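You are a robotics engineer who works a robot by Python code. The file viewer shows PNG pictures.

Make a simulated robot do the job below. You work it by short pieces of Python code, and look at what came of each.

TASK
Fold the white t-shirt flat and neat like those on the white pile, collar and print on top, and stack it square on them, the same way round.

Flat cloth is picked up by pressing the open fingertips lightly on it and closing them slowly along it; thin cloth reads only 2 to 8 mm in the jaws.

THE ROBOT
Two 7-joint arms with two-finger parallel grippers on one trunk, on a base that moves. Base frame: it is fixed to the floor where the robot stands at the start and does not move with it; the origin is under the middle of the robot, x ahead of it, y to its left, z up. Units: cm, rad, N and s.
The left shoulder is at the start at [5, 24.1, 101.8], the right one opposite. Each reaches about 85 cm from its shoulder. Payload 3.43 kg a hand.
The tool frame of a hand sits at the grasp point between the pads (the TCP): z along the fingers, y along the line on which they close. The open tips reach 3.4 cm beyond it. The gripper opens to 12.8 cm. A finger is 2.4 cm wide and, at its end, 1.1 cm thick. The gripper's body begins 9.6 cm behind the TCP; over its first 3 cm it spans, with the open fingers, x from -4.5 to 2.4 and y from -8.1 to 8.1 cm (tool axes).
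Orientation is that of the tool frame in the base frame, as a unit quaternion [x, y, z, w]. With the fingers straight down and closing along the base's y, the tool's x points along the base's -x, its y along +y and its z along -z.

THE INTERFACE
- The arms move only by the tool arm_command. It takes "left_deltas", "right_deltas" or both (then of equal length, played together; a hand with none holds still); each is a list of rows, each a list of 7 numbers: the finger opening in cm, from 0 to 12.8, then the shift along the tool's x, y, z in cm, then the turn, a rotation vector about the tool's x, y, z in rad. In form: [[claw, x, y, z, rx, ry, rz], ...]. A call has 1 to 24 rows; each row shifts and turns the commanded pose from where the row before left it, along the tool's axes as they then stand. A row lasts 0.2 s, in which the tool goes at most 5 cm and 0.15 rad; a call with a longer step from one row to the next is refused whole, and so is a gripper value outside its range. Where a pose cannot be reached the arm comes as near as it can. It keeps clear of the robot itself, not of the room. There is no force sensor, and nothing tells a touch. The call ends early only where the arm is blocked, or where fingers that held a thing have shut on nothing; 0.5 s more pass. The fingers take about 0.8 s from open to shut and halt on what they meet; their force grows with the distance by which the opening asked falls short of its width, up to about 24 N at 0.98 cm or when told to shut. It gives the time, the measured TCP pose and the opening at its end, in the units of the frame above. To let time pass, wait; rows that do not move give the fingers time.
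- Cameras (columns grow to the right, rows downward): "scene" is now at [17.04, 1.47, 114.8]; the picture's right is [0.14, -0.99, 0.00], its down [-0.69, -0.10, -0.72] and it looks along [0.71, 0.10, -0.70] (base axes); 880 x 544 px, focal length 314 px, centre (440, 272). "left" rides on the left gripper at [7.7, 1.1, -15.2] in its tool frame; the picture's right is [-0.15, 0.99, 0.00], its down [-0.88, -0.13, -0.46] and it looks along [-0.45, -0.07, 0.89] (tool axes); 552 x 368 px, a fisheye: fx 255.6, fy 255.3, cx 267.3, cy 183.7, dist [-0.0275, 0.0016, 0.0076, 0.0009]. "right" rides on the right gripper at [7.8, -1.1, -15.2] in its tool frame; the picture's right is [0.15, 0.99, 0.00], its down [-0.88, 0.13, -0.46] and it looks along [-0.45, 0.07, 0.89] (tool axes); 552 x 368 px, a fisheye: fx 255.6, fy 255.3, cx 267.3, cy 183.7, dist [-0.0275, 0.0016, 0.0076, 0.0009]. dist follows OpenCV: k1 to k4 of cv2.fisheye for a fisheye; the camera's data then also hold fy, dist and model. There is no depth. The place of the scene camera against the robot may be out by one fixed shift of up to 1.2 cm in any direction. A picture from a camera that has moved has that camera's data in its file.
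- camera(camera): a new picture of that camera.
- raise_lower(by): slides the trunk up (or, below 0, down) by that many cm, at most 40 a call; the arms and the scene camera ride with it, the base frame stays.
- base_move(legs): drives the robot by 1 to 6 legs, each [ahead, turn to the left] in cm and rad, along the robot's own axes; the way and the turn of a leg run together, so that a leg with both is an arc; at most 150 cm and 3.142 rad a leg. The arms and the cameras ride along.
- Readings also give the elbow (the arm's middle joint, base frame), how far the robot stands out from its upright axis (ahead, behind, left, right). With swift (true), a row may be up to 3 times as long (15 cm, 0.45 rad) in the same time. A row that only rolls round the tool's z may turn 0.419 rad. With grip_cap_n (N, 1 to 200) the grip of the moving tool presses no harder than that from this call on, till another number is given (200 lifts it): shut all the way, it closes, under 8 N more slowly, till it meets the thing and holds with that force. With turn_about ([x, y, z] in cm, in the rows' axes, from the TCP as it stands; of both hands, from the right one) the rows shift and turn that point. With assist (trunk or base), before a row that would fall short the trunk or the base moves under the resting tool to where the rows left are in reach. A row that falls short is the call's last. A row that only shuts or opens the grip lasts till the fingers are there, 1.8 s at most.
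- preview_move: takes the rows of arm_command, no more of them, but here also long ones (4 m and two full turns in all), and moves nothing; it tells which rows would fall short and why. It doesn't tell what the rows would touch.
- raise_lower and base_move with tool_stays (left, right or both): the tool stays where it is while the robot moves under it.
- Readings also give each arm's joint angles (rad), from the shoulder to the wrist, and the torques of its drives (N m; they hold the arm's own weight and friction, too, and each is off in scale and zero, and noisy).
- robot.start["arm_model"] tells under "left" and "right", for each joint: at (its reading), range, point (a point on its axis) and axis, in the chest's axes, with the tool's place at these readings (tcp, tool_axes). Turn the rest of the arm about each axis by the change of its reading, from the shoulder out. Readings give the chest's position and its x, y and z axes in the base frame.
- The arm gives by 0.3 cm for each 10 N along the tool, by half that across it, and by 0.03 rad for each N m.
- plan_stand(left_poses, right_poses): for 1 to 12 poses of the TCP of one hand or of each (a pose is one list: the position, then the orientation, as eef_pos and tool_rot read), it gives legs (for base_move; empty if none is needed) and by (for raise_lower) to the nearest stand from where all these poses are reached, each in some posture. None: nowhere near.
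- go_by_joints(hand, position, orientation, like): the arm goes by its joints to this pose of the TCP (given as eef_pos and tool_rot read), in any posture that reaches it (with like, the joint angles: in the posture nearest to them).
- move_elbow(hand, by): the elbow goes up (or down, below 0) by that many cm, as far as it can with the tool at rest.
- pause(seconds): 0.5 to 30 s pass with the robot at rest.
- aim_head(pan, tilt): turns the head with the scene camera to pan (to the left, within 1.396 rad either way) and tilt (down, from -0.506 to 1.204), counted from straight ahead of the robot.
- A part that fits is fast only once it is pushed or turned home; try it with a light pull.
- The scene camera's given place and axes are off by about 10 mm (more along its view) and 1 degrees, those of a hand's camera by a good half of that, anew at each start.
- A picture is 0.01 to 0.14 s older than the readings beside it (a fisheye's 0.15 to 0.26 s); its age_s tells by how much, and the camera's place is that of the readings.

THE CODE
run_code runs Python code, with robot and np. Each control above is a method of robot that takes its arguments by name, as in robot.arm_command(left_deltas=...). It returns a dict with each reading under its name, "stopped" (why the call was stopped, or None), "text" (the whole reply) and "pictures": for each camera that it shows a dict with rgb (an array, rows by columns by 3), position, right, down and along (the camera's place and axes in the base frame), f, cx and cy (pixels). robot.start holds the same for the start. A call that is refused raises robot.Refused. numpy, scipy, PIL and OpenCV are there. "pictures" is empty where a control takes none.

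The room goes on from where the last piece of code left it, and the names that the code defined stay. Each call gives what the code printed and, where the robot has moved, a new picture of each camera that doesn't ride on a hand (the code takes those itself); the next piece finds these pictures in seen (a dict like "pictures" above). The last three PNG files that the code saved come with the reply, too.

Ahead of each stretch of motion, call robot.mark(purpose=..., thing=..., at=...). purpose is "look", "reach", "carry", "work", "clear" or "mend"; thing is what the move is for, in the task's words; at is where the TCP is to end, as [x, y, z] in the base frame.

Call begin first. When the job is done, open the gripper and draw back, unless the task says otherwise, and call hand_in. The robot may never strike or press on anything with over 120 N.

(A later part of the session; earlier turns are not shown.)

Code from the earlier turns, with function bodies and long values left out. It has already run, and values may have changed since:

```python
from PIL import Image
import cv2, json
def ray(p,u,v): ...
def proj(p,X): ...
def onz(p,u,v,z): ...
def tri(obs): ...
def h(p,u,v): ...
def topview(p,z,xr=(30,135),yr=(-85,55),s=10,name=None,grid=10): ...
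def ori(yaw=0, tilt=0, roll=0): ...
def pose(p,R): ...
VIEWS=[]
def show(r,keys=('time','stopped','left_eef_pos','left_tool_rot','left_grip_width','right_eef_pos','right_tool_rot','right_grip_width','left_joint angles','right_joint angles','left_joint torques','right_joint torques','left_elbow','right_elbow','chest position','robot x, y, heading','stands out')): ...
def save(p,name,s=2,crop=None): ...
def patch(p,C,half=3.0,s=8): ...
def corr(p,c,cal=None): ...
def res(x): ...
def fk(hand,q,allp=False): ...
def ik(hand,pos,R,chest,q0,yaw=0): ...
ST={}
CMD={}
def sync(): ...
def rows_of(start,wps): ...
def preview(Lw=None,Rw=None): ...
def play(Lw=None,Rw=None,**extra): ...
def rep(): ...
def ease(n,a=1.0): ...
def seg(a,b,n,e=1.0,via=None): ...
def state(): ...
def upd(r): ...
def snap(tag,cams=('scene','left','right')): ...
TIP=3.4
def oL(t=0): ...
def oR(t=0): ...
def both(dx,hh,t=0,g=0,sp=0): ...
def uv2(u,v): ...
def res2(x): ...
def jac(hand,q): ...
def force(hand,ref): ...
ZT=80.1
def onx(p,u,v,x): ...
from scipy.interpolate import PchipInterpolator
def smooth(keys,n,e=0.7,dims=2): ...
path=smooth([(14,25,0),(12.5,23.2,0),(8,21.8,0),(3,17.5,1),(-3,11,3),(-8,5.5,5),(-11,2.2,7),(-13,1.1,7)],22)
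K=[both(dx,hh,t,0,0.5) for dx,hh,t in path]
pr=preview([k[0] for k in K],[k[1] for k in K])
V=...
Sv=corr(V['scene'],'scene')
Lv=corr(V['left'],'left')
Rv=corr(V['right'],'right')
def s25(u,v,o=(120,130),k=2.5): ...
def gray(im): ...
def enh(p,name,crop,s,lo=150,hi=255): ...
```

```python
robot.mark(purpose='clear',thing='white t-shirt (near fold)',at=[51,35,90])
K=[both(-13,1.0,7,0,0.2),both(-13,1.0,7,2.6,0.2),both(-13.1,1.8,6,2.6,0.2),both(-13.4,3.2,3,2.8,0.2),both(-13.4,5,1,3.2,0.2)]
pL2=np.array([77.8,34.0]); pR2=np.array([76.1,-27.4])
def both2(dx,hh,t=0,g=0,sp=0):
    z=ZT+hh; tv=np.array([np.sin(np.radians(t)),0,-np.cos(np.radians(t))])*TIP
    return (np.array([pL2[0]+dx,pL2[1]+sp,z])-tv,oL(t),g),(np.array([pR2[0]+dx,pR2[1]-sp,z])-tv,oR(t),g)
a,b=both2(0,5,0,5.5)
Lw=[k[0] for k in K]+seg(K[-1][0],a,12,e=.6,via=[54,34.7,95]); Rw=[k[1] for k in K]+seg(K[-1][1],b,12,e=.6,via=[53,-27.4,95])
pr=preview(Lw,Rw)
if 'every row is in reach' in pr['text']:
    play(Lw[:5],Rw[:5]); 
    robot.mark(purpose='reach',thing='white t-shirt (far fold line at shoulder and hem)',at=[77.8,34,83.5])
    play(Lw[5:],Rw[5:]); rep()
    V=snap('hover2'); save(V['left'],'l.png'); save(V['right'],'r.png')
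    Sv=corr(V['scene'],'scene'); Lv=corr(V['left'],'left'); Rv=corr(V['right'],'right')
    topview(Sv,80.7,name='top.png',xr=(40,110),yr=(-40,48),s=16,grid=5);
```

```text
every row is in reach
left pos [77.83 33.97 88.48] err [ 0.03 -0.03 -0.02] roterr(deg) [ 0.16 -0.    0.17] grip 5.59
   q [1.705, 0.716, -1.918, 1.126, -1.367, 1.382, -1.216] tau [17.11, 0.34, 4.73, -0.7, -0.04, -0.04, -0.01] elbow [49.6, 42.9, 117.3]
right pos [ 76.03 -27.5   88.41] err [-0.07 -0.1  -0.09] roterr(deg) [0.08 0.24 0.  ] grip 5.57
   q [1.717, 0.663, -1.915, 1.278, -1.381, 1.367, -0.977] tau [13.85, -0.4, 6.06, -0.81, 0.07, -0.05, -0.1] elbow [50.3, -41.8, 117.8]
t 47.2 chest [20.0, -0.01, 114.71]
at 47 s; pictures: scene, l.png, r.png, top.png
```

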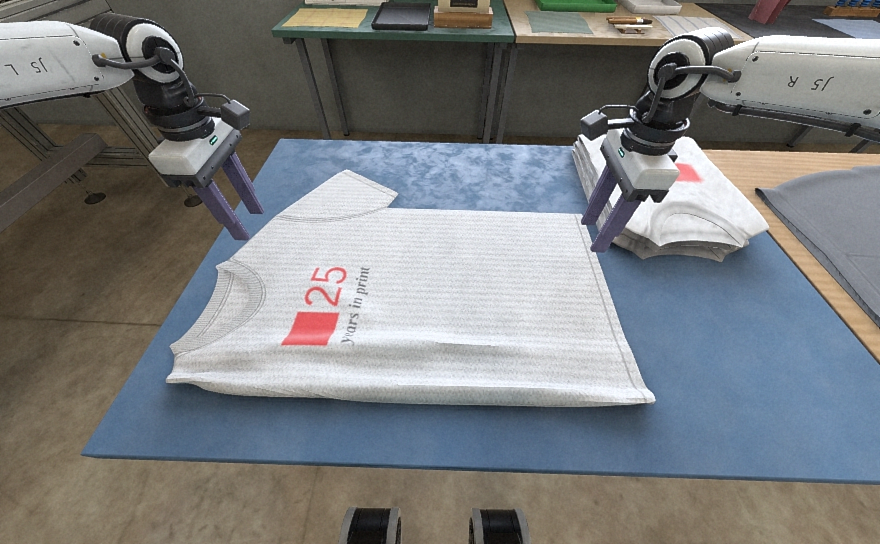

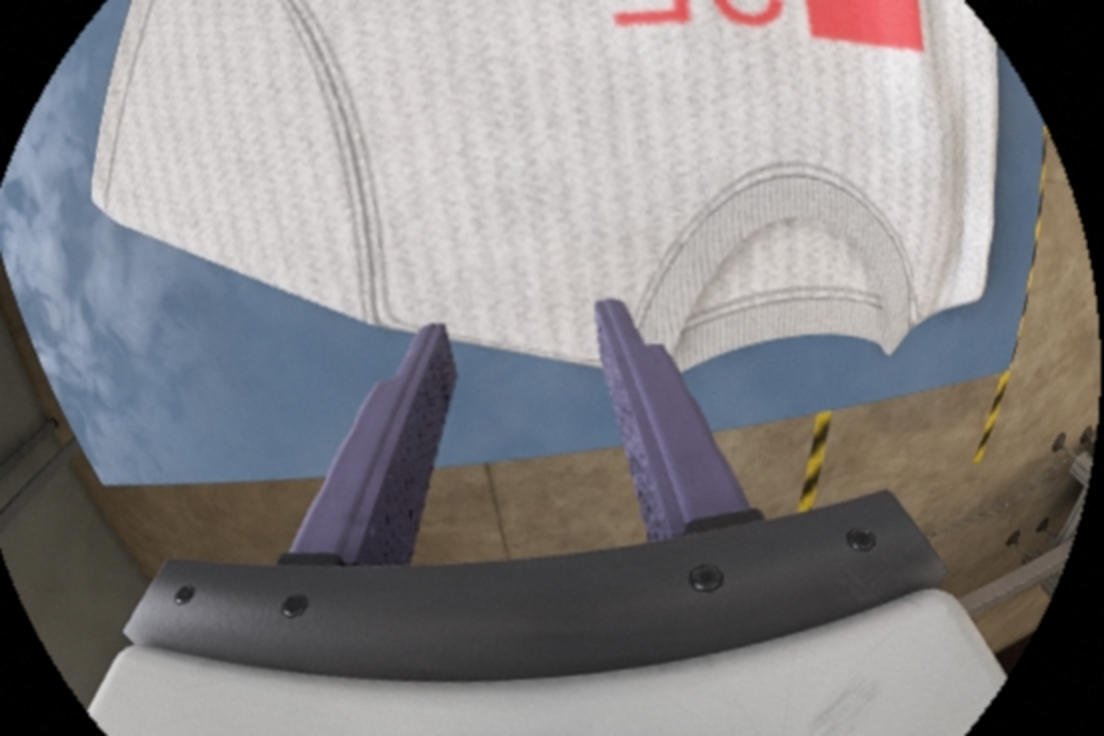

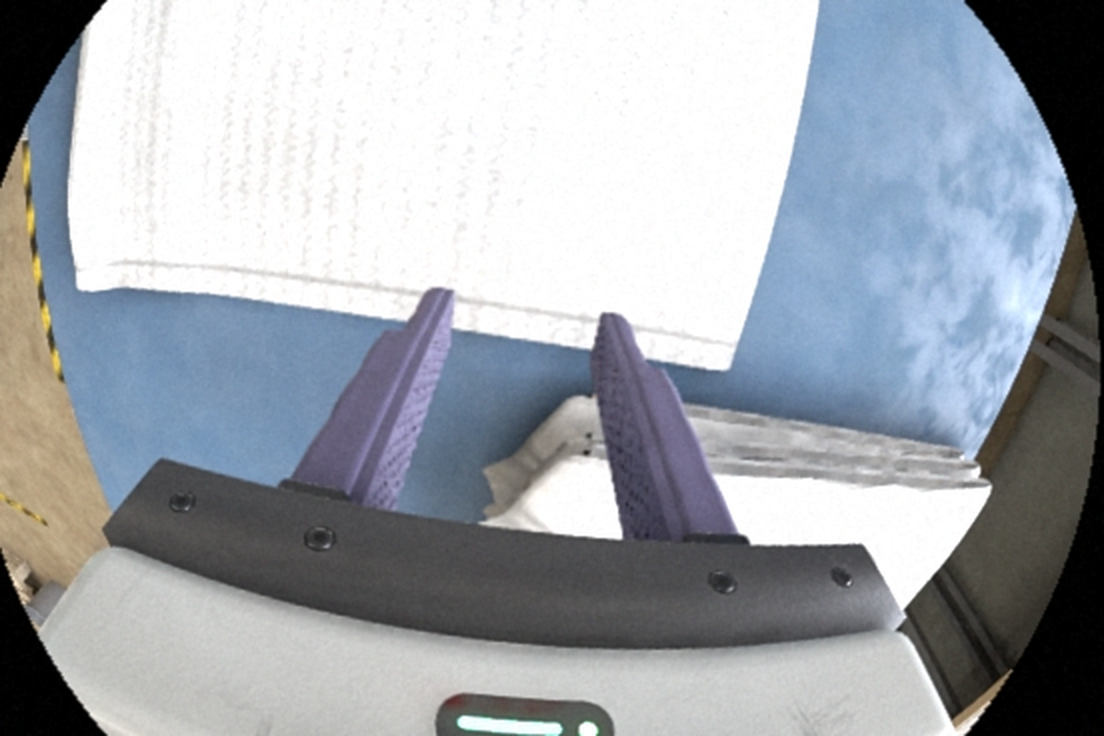

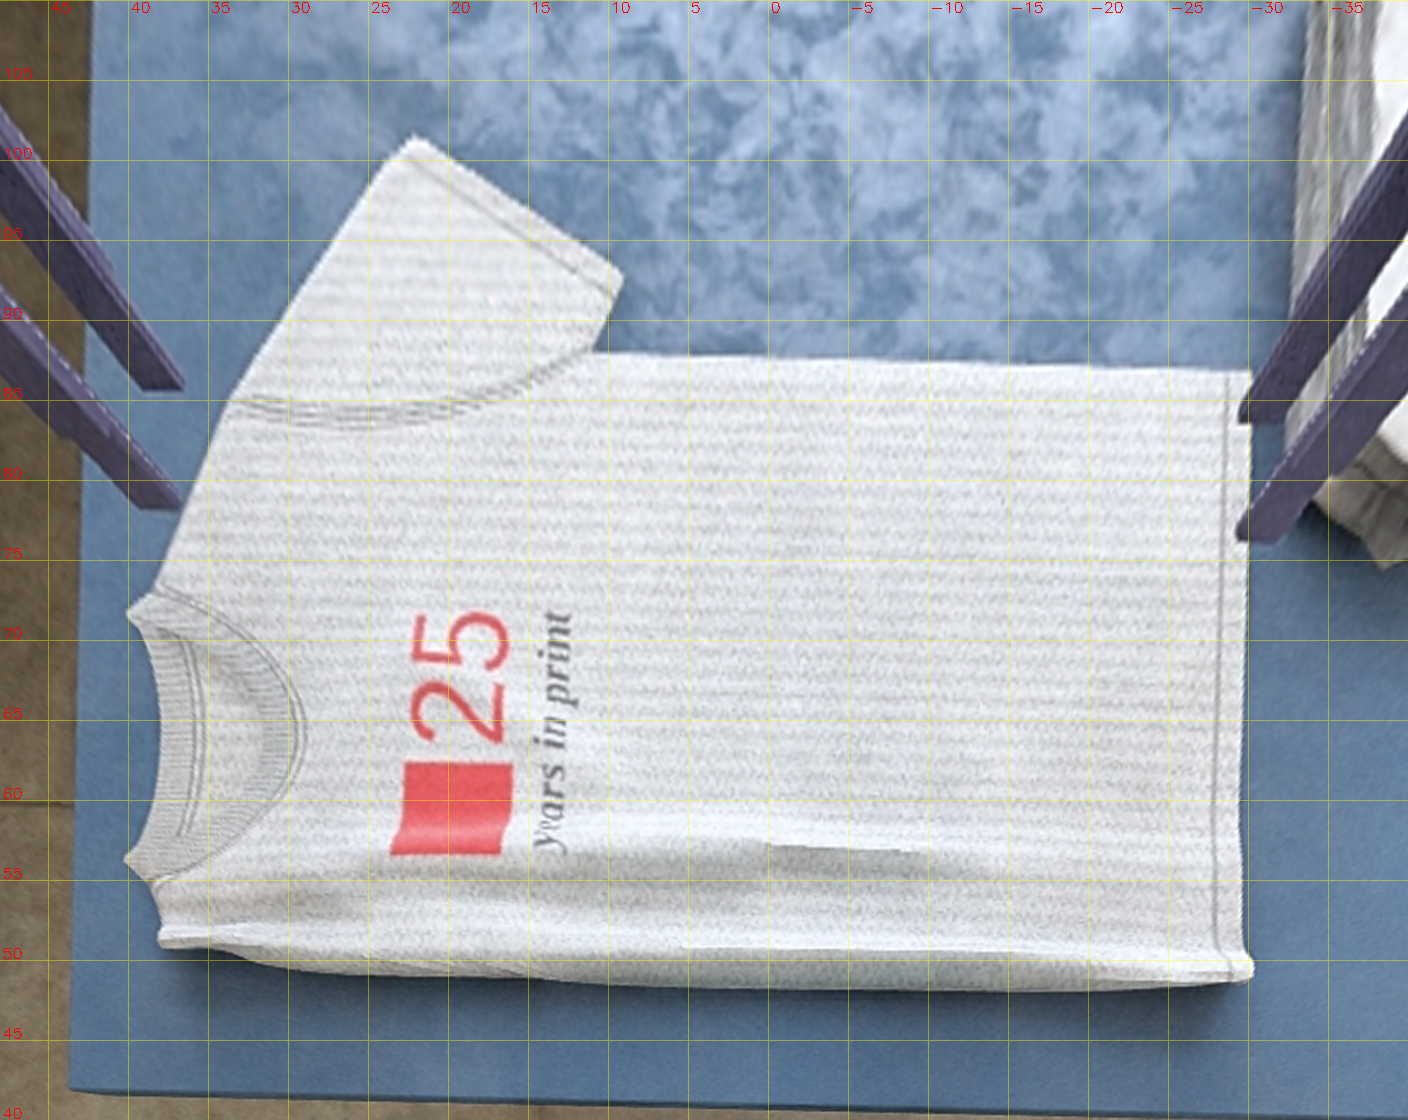

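```python
def avg(c,n=6):
    ps=[robot.camera(camera=c)['pictures'][c] for _ in range(n)]
    p=dict(ps[0]); p['rgb']=np.mean([q['rgb'].astype(np.float32) for q in ps],0).round().astype(np.uint8); return corr(p,c)
Sv=avg('scene'); Lv=avg('left'); Rv=avg('right')
enh(Sv,'s.png',(150,270,420,420),6,90,245)
enh(Sv,'s2.png',(400,270,670,420),6,90,245)
enh(Lv,'l.png',(340,0,552,200),5,90,235)
```

```text
at 47 s; pictures: s.png, s2.png, l.png
```

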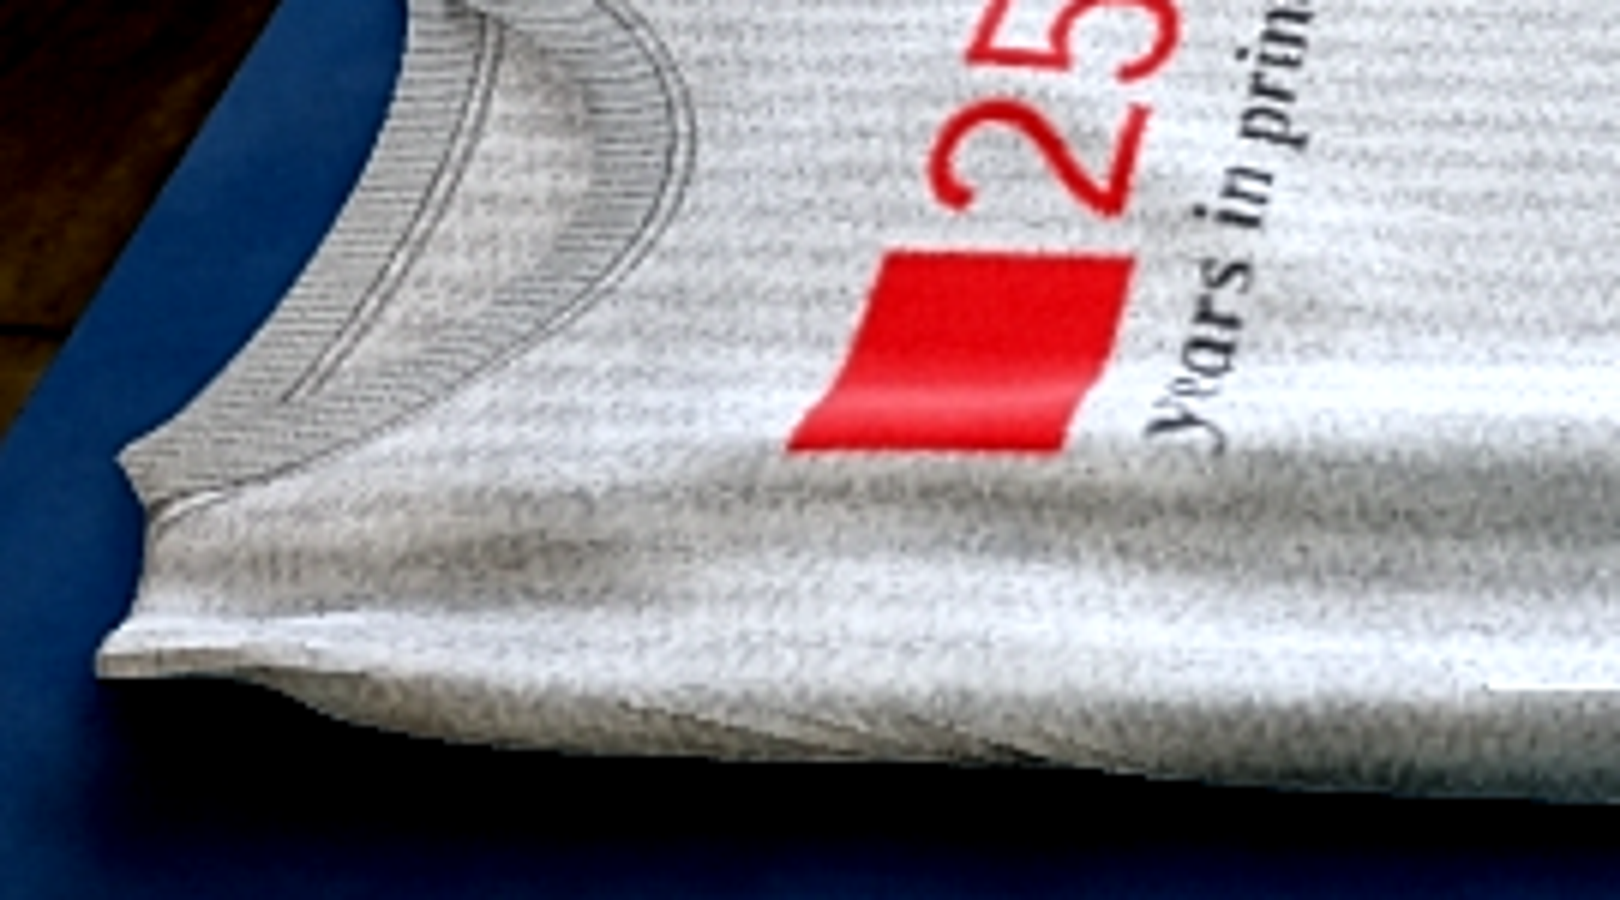

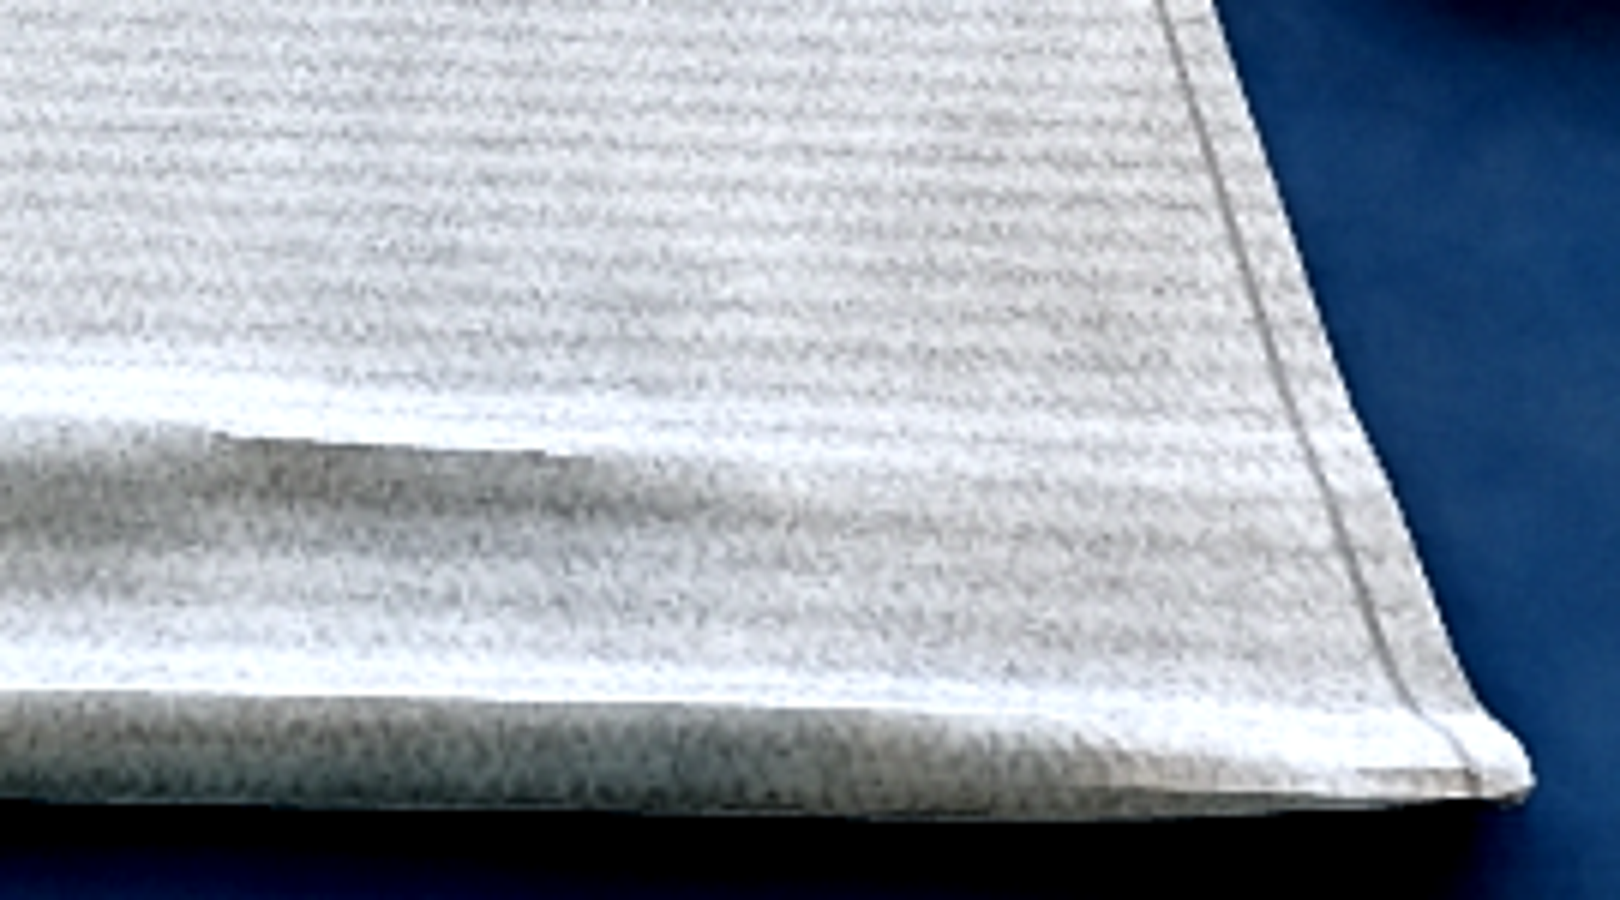

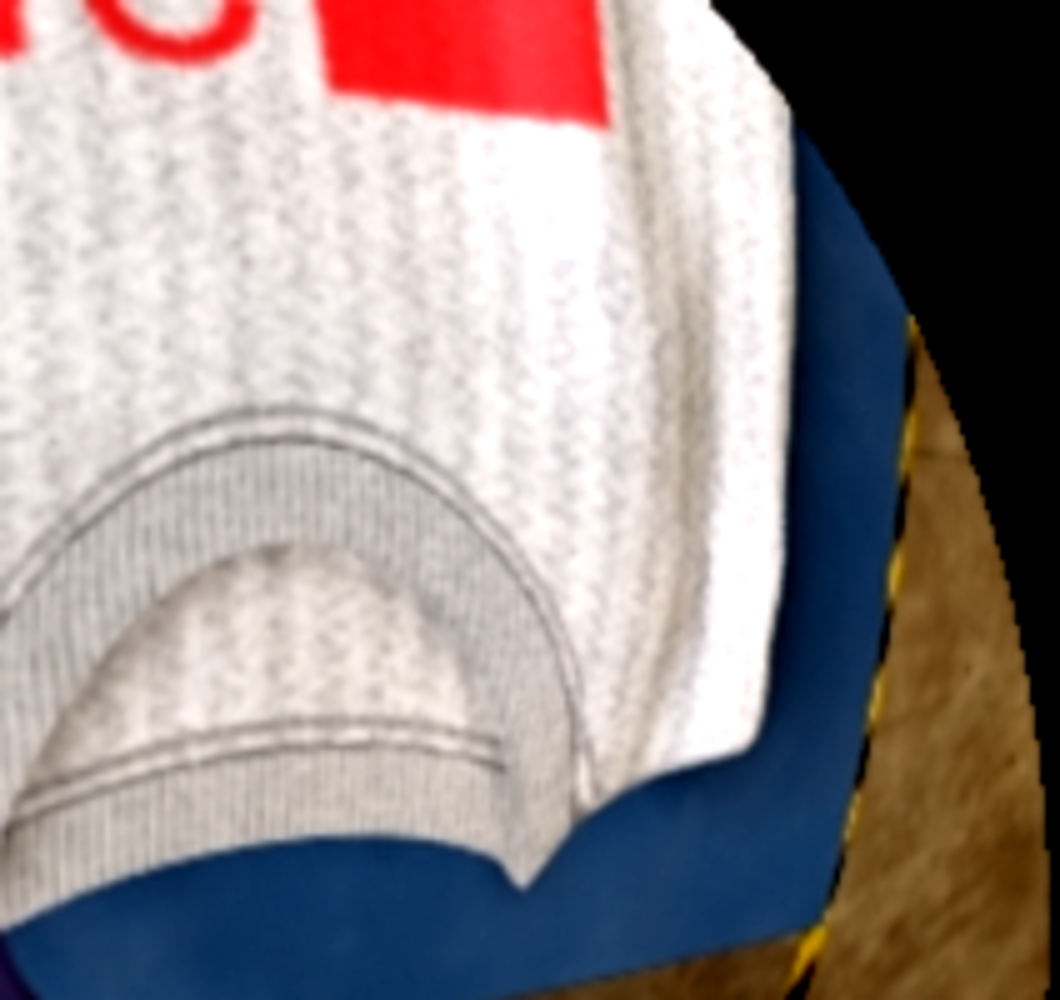

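```python
for nm,p,pts in (('L',Lv,[(997,60),(997,110),(993,200),(985,295)]),('R',Rv,[(83,40),(72,120),(68,190),(77,285)])):
    for u,v in pts:
        print(nm,[onz(p,u/2,v/2,z) for z in (81,83,85)])
for u,v in [(100,660),(400,725),(700,760),(1130,775),(1600,800)]:
    print('S outline',[onz(Sv,150+u/6-.4,270+v/6-.4,z) for z in (81,83,85)])
for u,v in [(400,660),(700,680),(1130,690),(1600,688)]:
    print('S ridge',[onz(Sv,150+u/6-.4,270+v/6-.4,z) for z in (81,83,85)])
print('sq1',tri([(Sv,150+787/6-.4,270+450/6-.4),(Lv,340+610/5-.4,128/5-.4)]))
print('sq4',tri([(Sv,150+885/6-.4,270+251/6-.4),(Lv,340+332/5-.4,92/5-.4)]))
print('corner sh',tri([(Sv,150+97/6-.4,270+660/6-.4),(Lv,340+755/5-.4,745/5-.4)]))
print('corner hem',tri([(Sv,400+1532/6-.4,270+780/6-.4),(Rv,78/2,289/2)]))
W=[v for v in VIEWS if v['tag']=='lay1'][0]['pics']
enh(W['scene'],'s.png',(150,270,420,420),6,90,245)
enh(W['left'],'l.png',(150,0,350,200),5,90,245)
```

```text
L [array([48.08, 22.17, 81.  ]), array([50.6 , 22.52, 83.  ]), array([53.12, 22.88, 85.  ])]
L [array([48.32, 25.26, 81.  ]), array([50.82, 25.34, 83.  ]), array([53.32, 25.42, 85.  ])]
L [array([48.57, 30.86, 81.  ]), array([51.04, 30.43, 83.  ]), array([53.52, 30.01, 85.  ])]
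L [array([48.29, 37.14, 81.  ]), array([50.79, 36.16, 83.  ]), array([53.29, 35.17, 85.  ])]
R [array([ 48.48, -13.95,  81.  ]), array([ 50.86, -14.46,  83.  ]), array([ 53.23, -14.98,  85.  ])]
R [array([ 47.62, -18.75,  81.  ]), array([ 50.07, -18.84,  83.  ]), array([ 52.53, -18.93,  85.  ])]
R [array([ 46.89, -23.09,  81.  ]), array([ 49.4, -22.8,  83. ]), array([ 51.92, -22.51,  85.  ])]
R [array([ 46.6 , -29.43,  81.  ]), array([ 49.14, -28.58,  83.  ]), array([ 51.69, -27.73,  85.  ])]
S outline [array([51.04, 37.75, 81.  ]), array([50.39, 36.05, 83.  ]), array([49.73, 34.35, 85.  ])]
S outline [array([49.63, 30.16, 81.  ]), array([49.04, 28.8 , 83.  ]), array([48.44, 27.43, 85.  ])]
S outline [array([48.92, 23.06, 81.  ]), array([48.36, 22.02, 83.  ]), array([47.8 , 20.97, 85.  ])]
S outline [array([48.68, 13.27, 81.  ]), array([48.13, 12.67, 83.  ]), array([47.58, 12.06, 85.  ])]
S outline [array([48.24,  2.61, 81.  ]), array([47.71,  2.48, 83.  ]), array([47.18,  2.36, 85.  ])]
S ridge [array([51.11, 30.81, 81.  ]), array([50.45, 29.41, 83.  ]), array([49.79, 28.02, 85.  ])]
S ridge [array([50.71, 23.68, 81.  ]), array([50.07, 22.6 , 83.  ]), array([49.43, 21.53, 85.  ])]
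S ridge [array([50.58, 13.66, 81.  ]), array([49.95, 13.04, 83.  ]), array([49.31, 12.41, 85.  ])]
S ridge [array([50.73,  2.74, 81.  ]), array([50.09,  2.61, 83.  ]), array([49.45,  2.48, 85.  ])]
sq1 (array([55.92, 22.75, 82.22]), [0.06, 0.06])
sq4 (array([62.22, 22.55, 81.02]), [0.07, 0.07])
corner sh (array([50.55, 36.52, 82.51]), [0.01, 0.01])
corner hem (array([ 48.55, -29.05,  82.5 ]), [0.0, 0.0])
at 47 s; pictures: s.png, l.png
```

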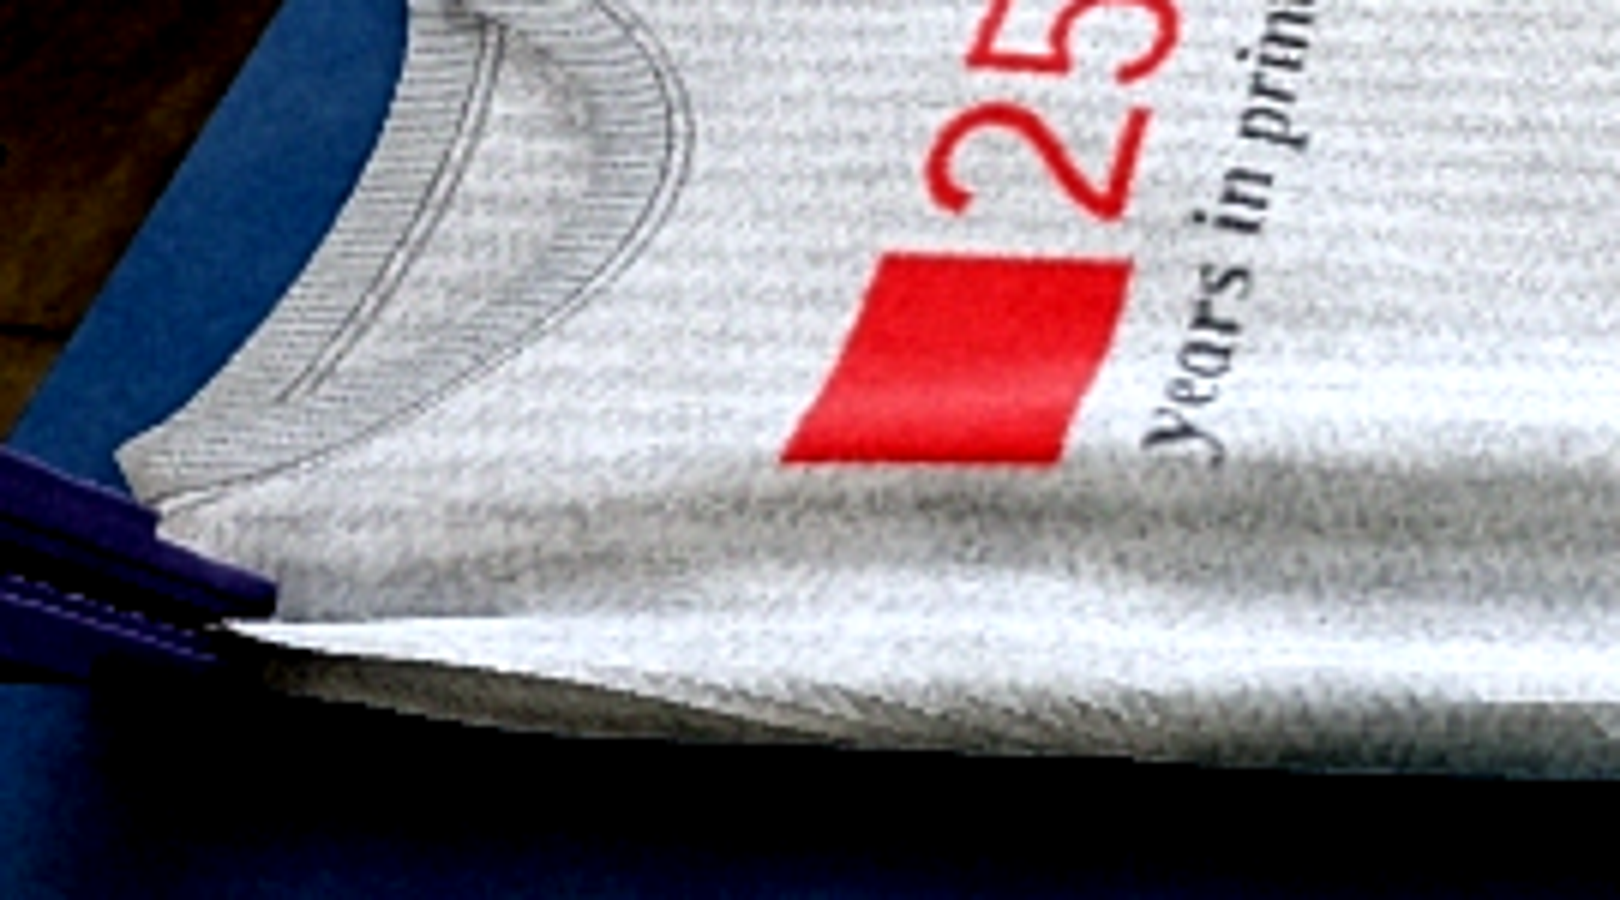

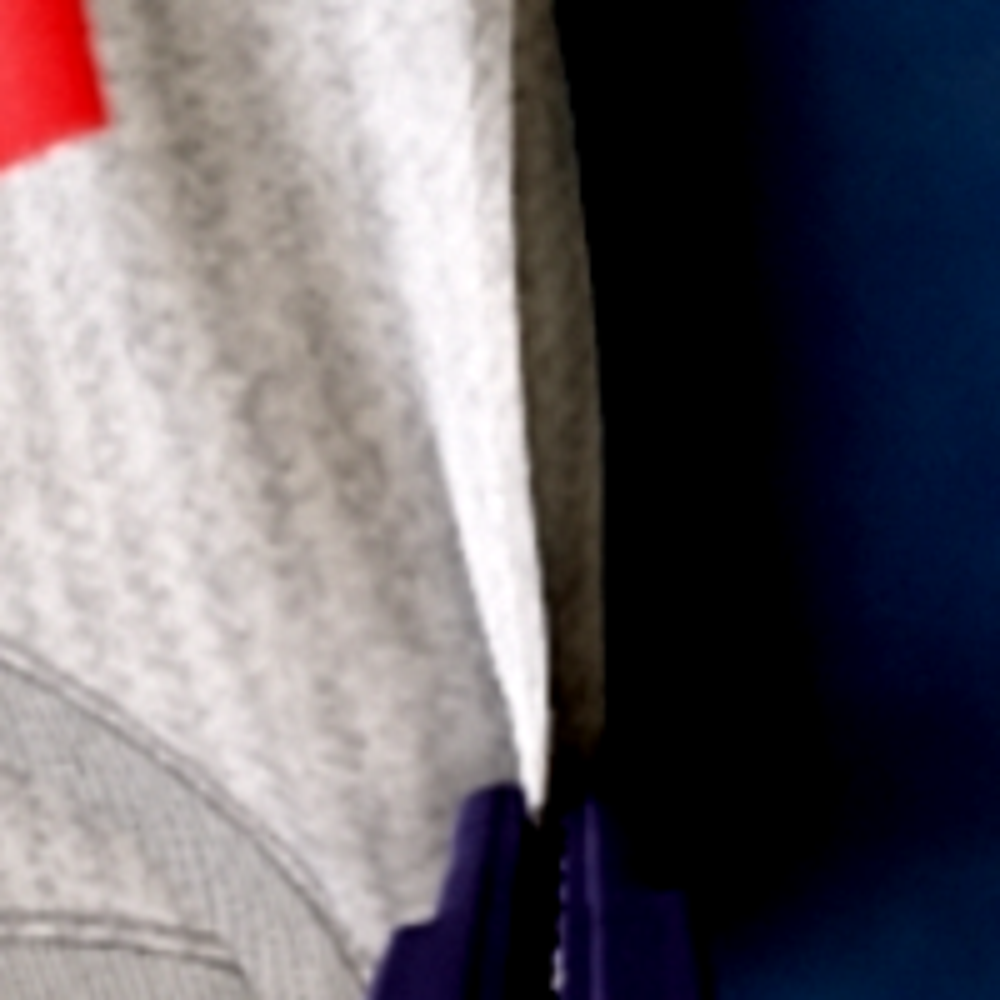

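```python
pL2=np.array([76.9,33.9]); pR2=np.array([75.3,-27.3])
sync()
a,b=both2(0,0.7,0,5.5)
play(seg(CMD['left'],a,4),seg(CMD['right'],b,4)); REF=dict(ST)
a,b=both2(0,-0.08,0,5.5); play(seg(CMD['left'],a,2,0),seg(CMD['right'],b,2,0)); rep(); f=[force(x,REF) for x in('left','right')]; print(f)
V=snap('press2'); save(V['left'],'l.png'); save(V['right'],'r.png')
```

```text
left pos [76.89 33.91 83.67] err [-0.01  0.01  0.25] roterr(deg) [-0.08 -0.08 -0.16] grip 5.47
   q [1.637, 0.724, -1.965, 1.154, -1.375, 1.272, -1.206] tau [13.72, -0.02, 3.44, -0.59, -0.02, -0.12, -0.07] elbow [49.6, 43.2, 115.6]
right pos [ 75.32 -27.3   83.7 ] err [0.02 0.   0.28] roterr(deg) [-0.25 -0.4  -0.16] grip 5.45
   q [1.637, 0.663, -1.937, 1.302, -1.436, 1.272, -0.941] tau [11.81, -0.33, 4.98, -0.71, 0.06, -0.01, -0.14] elbow [50.4, -41.9, 115.8]
t 49.7 chest [19.91, -0.02, 114.77]
[array([ 0.81, -0.32,  3.92]), array([0.91, 1.03, 2.2 ])]
at 50 s; pictures: scene, l.png, r.png
```

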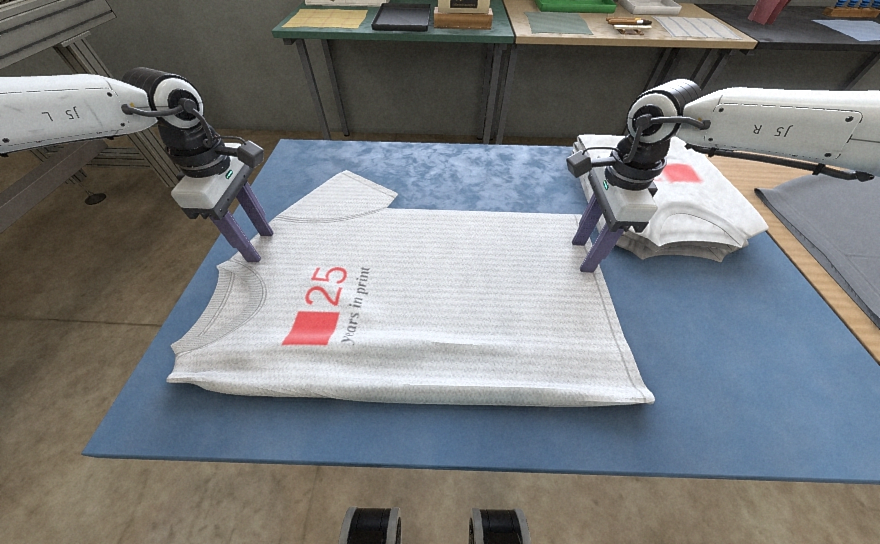

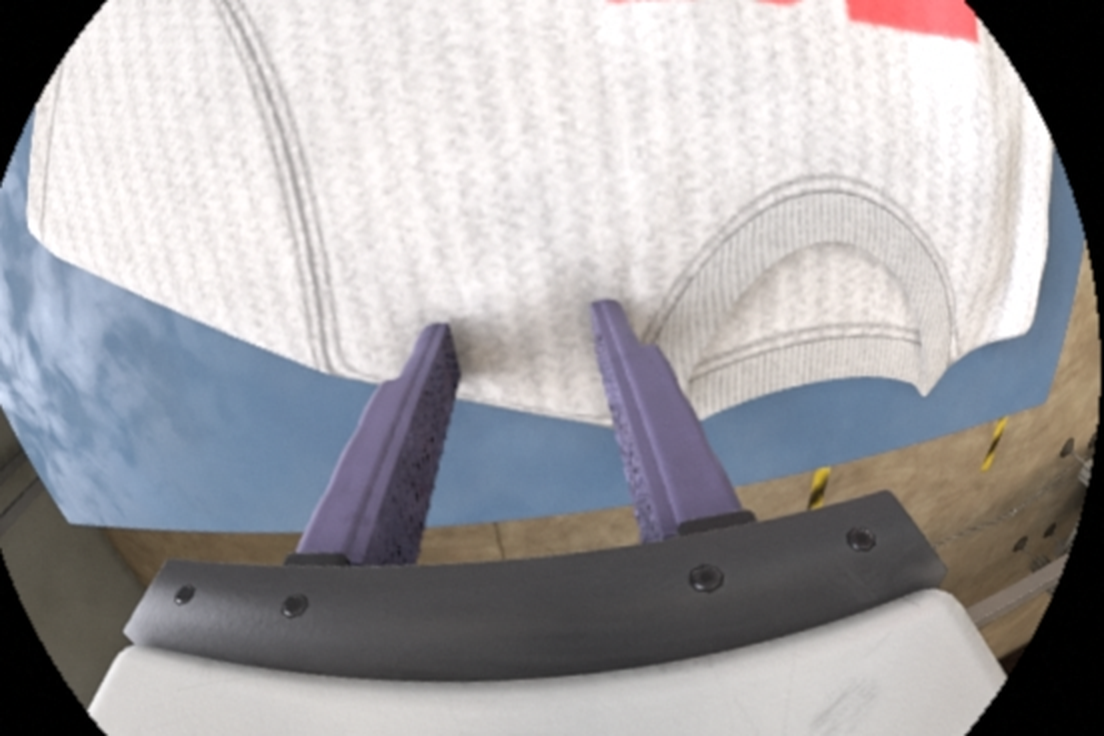

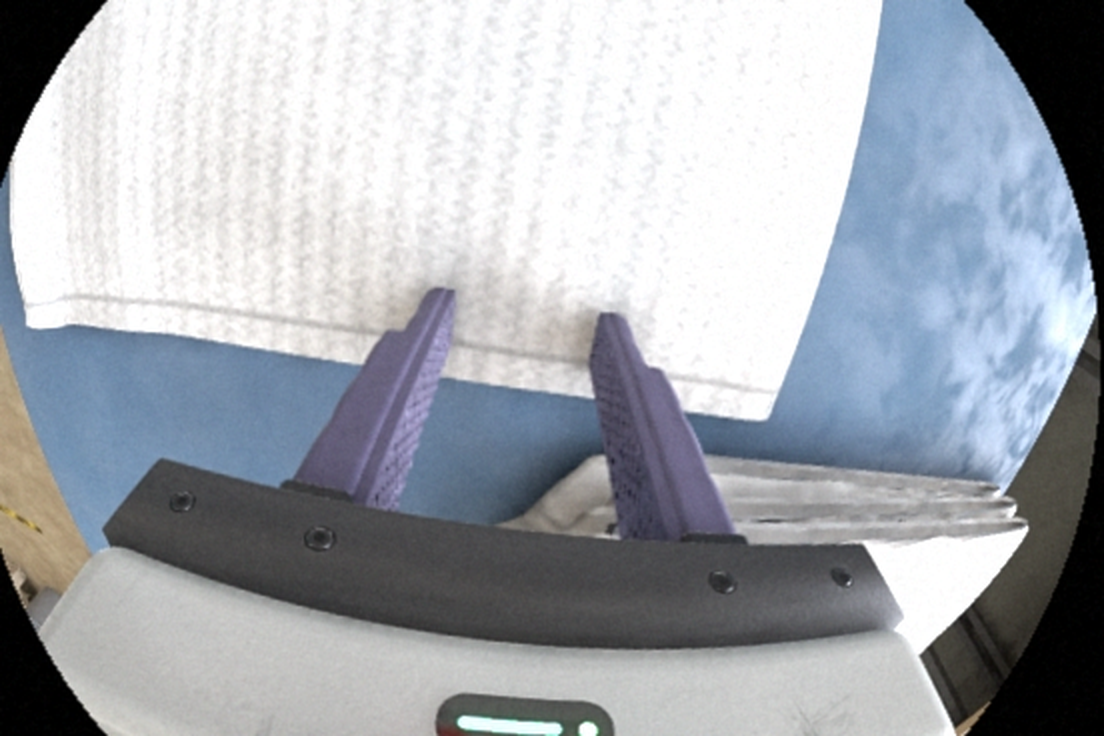

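```python
robot.mark(purpose='work',thing='white t-shirt (pinch the far fold line)',at=[74.6,33.9,83.4])
gs=list(np.linspace(5.5,0,15)[1:])
K=[both2(-min(2.3,(5.5-g)/2*0.9),-0.12,0,g) for g in gs]+[both2(-2.3,-0.12,0,0)]
play([k[0] for k in K],[k[1] for k in K]); rep(); print([force(x,REF) for x in('left','right')])
V=snap('pinch2'); save(V['left'],'l.png'); save(V['right'],'r.png'); save(V['scene'],'s.png',2.5,(120,100,760,480))
```

```text
left pos [74.69 33.92 83.68] err [0.09 0.02 0.3 ] roterr(deg) [-0.57 -0.07 -0.16] grip 0.51
   q [1.66, 0.799, -1.974, 1.288, -1.403, 1.26, -1.145] tau [12.73, 0.59, 2.94, -0.51, 0.01, 0.35, -0.06] elbow [48.0, 44.9, 116.0]
right pos [ 73.08 -27.21  83.69] err [0.08 0.09 0.31] roterr(deg) [-0.33 -0.64  0.17] grip 0.6
   q [1.674, 0.721, -1.977, 1.433, -1.452, 1.244, -0.874] tau [10.06, -0.7, 4.65, -0.36, 0.31, 0.31, -0.12] elbow [49.3, -43.3, 116.5]
t 57.9 chest [19.93, -0.02, 114.74]
[array([ 2.54, -0.95,  4.57]), array([1.73, 0.16, 4.83])]
at 58 s; pictures: scene, l.png, r.png, s.png
```

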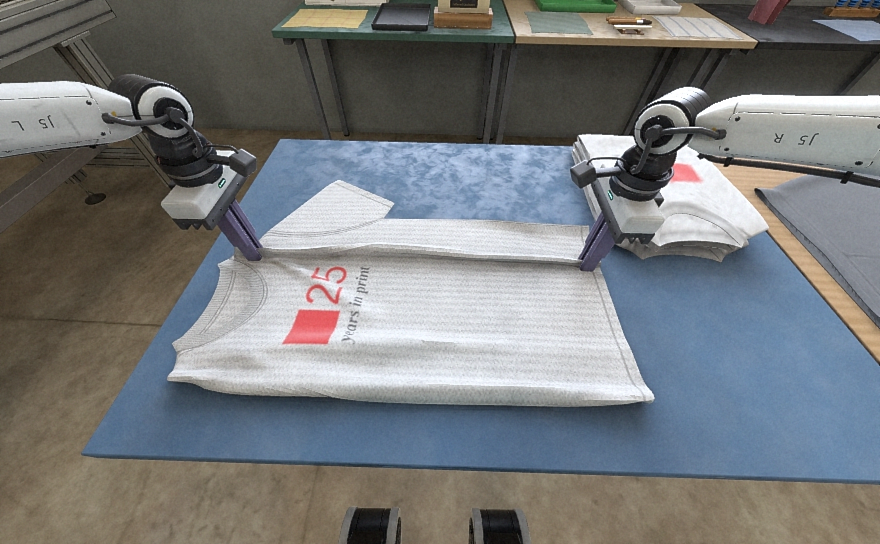

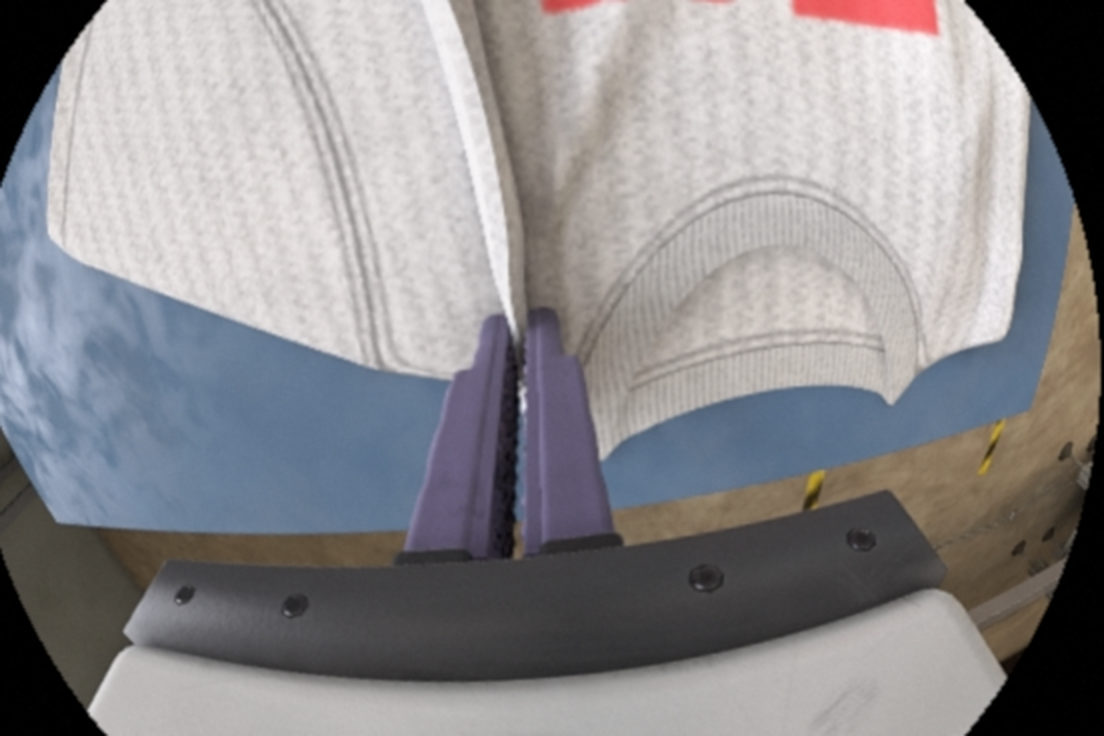

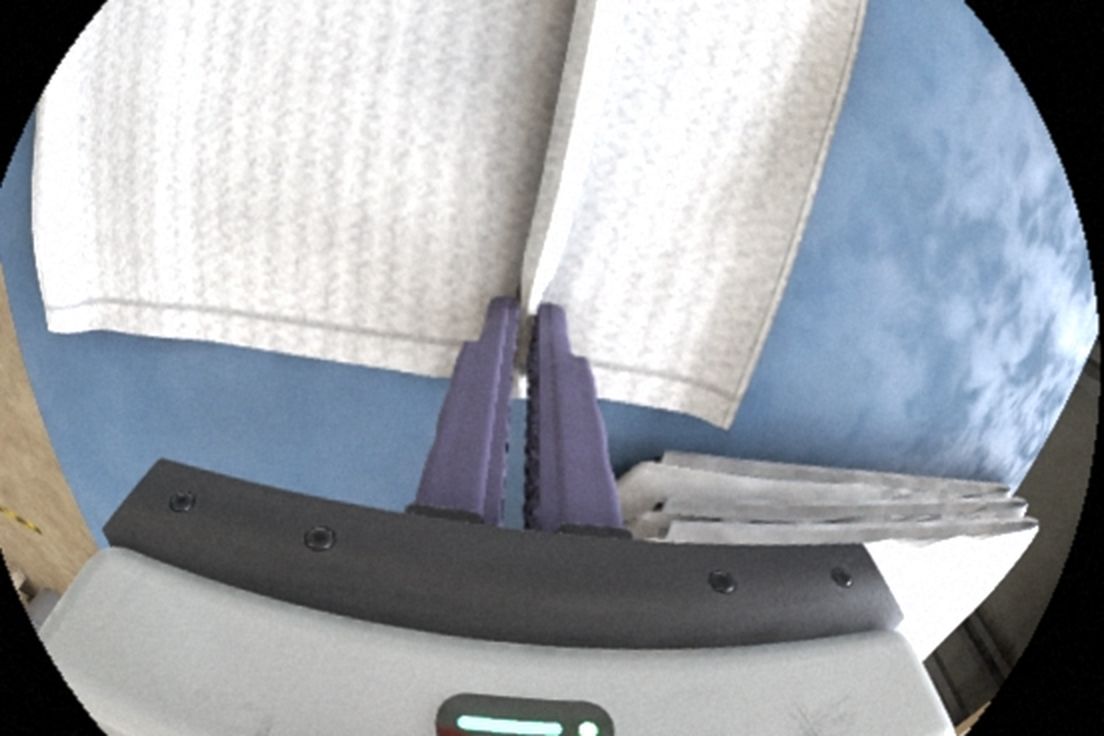

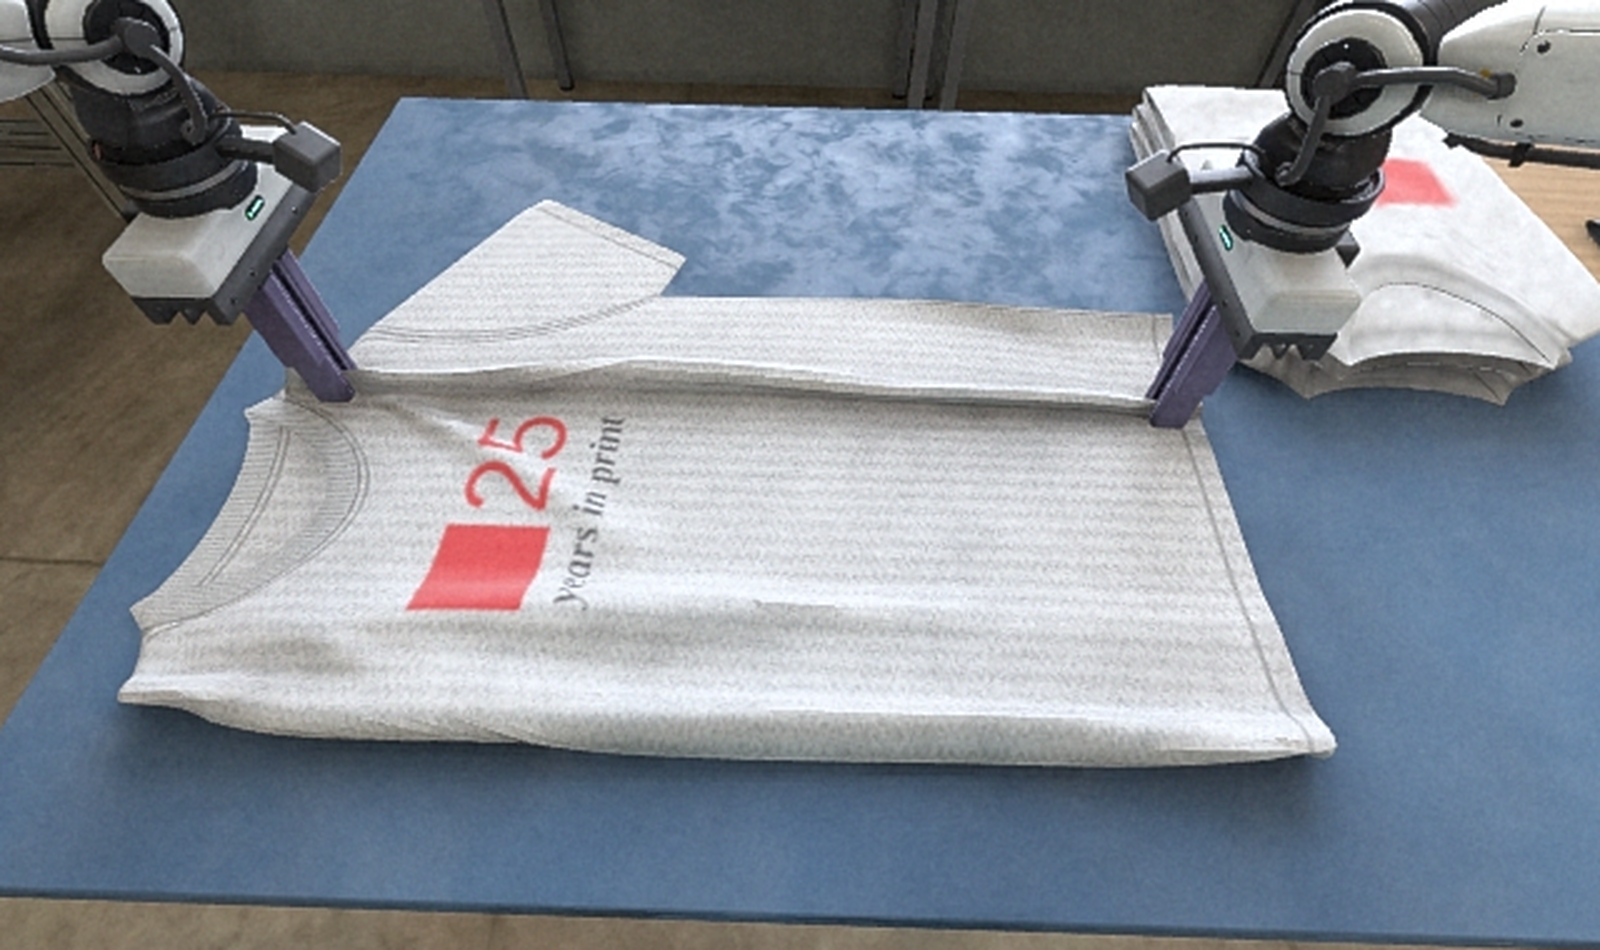

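```python
Sv=corr(V['scene'],'scene'); Lv=corr(V['left'],'left'); Rv=corr(V['right'],'right')
print('hemF',tri([s25(1172,315,(120,100)),h(Rv,728,429)]))
print('slvTip',onz(*s25(547,200,(120,100)),80.6),'pit',onz(*s25(660,296,(120,100)),80.5))
robot.mark(purpose='work',thing='white t-shirt (fold the far side under)',at=[50,34,109])
path=smooth([(-2.3,-0.12,0),(-2.6,1.5,0.05),(-5.5,6,0.2),(-9.5,11,0.35)],8,e=.8)
K=[both2(dx,hh,0,0,sp) for dx,hh,sp in path]
play([k[0] for k in K],[k[1] for k in K]); rep()
V=snap('lift2a'); save(V['left'],'l.png'); save(V['right'],'r.png'); save(V['scene'],'s.png',2.5,(120,100,760,480))
```

```text
hemF (array([ 82.73, -30.46,  81.18]), [0.02, 0.02])
slvTip [97.54 23.2  80.6 ] pit [84.94 11.3  80.5 ]
left pos [67.31 34.38 94.48] err [-0.09  0.13 -0.02] roterr(deg) [-0.4   0.09 -0.16] grip 0.48
   q [1.937, 1.04, -1.958, 1.681, -1.389, 1.484, -0.997] tau [12.5, -2.06, 5.05, -1.69, -0.18, 0.2, -0.11] elbow [41.6, 49.8, 120.3]
right pos [ 65.69 -27.56  94.47] err [-0.11  0.09 -0.03] roterr(deg) [-0.25 -0.4   0.17] grip 0.53
   q [1.929, 0.932, -1.932, 1.806, -1.389, 1.456, -0.728] tau [10.36, -2.36, 6.78, -1.29, 0.06, 0.28, -0.08] elbow [43.8, -48.0, 121.1]
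t 59.9 chest [19.98, -0.0, 114.8]
at 61 s; pictures: scene, l.png, r.png, s.png
```

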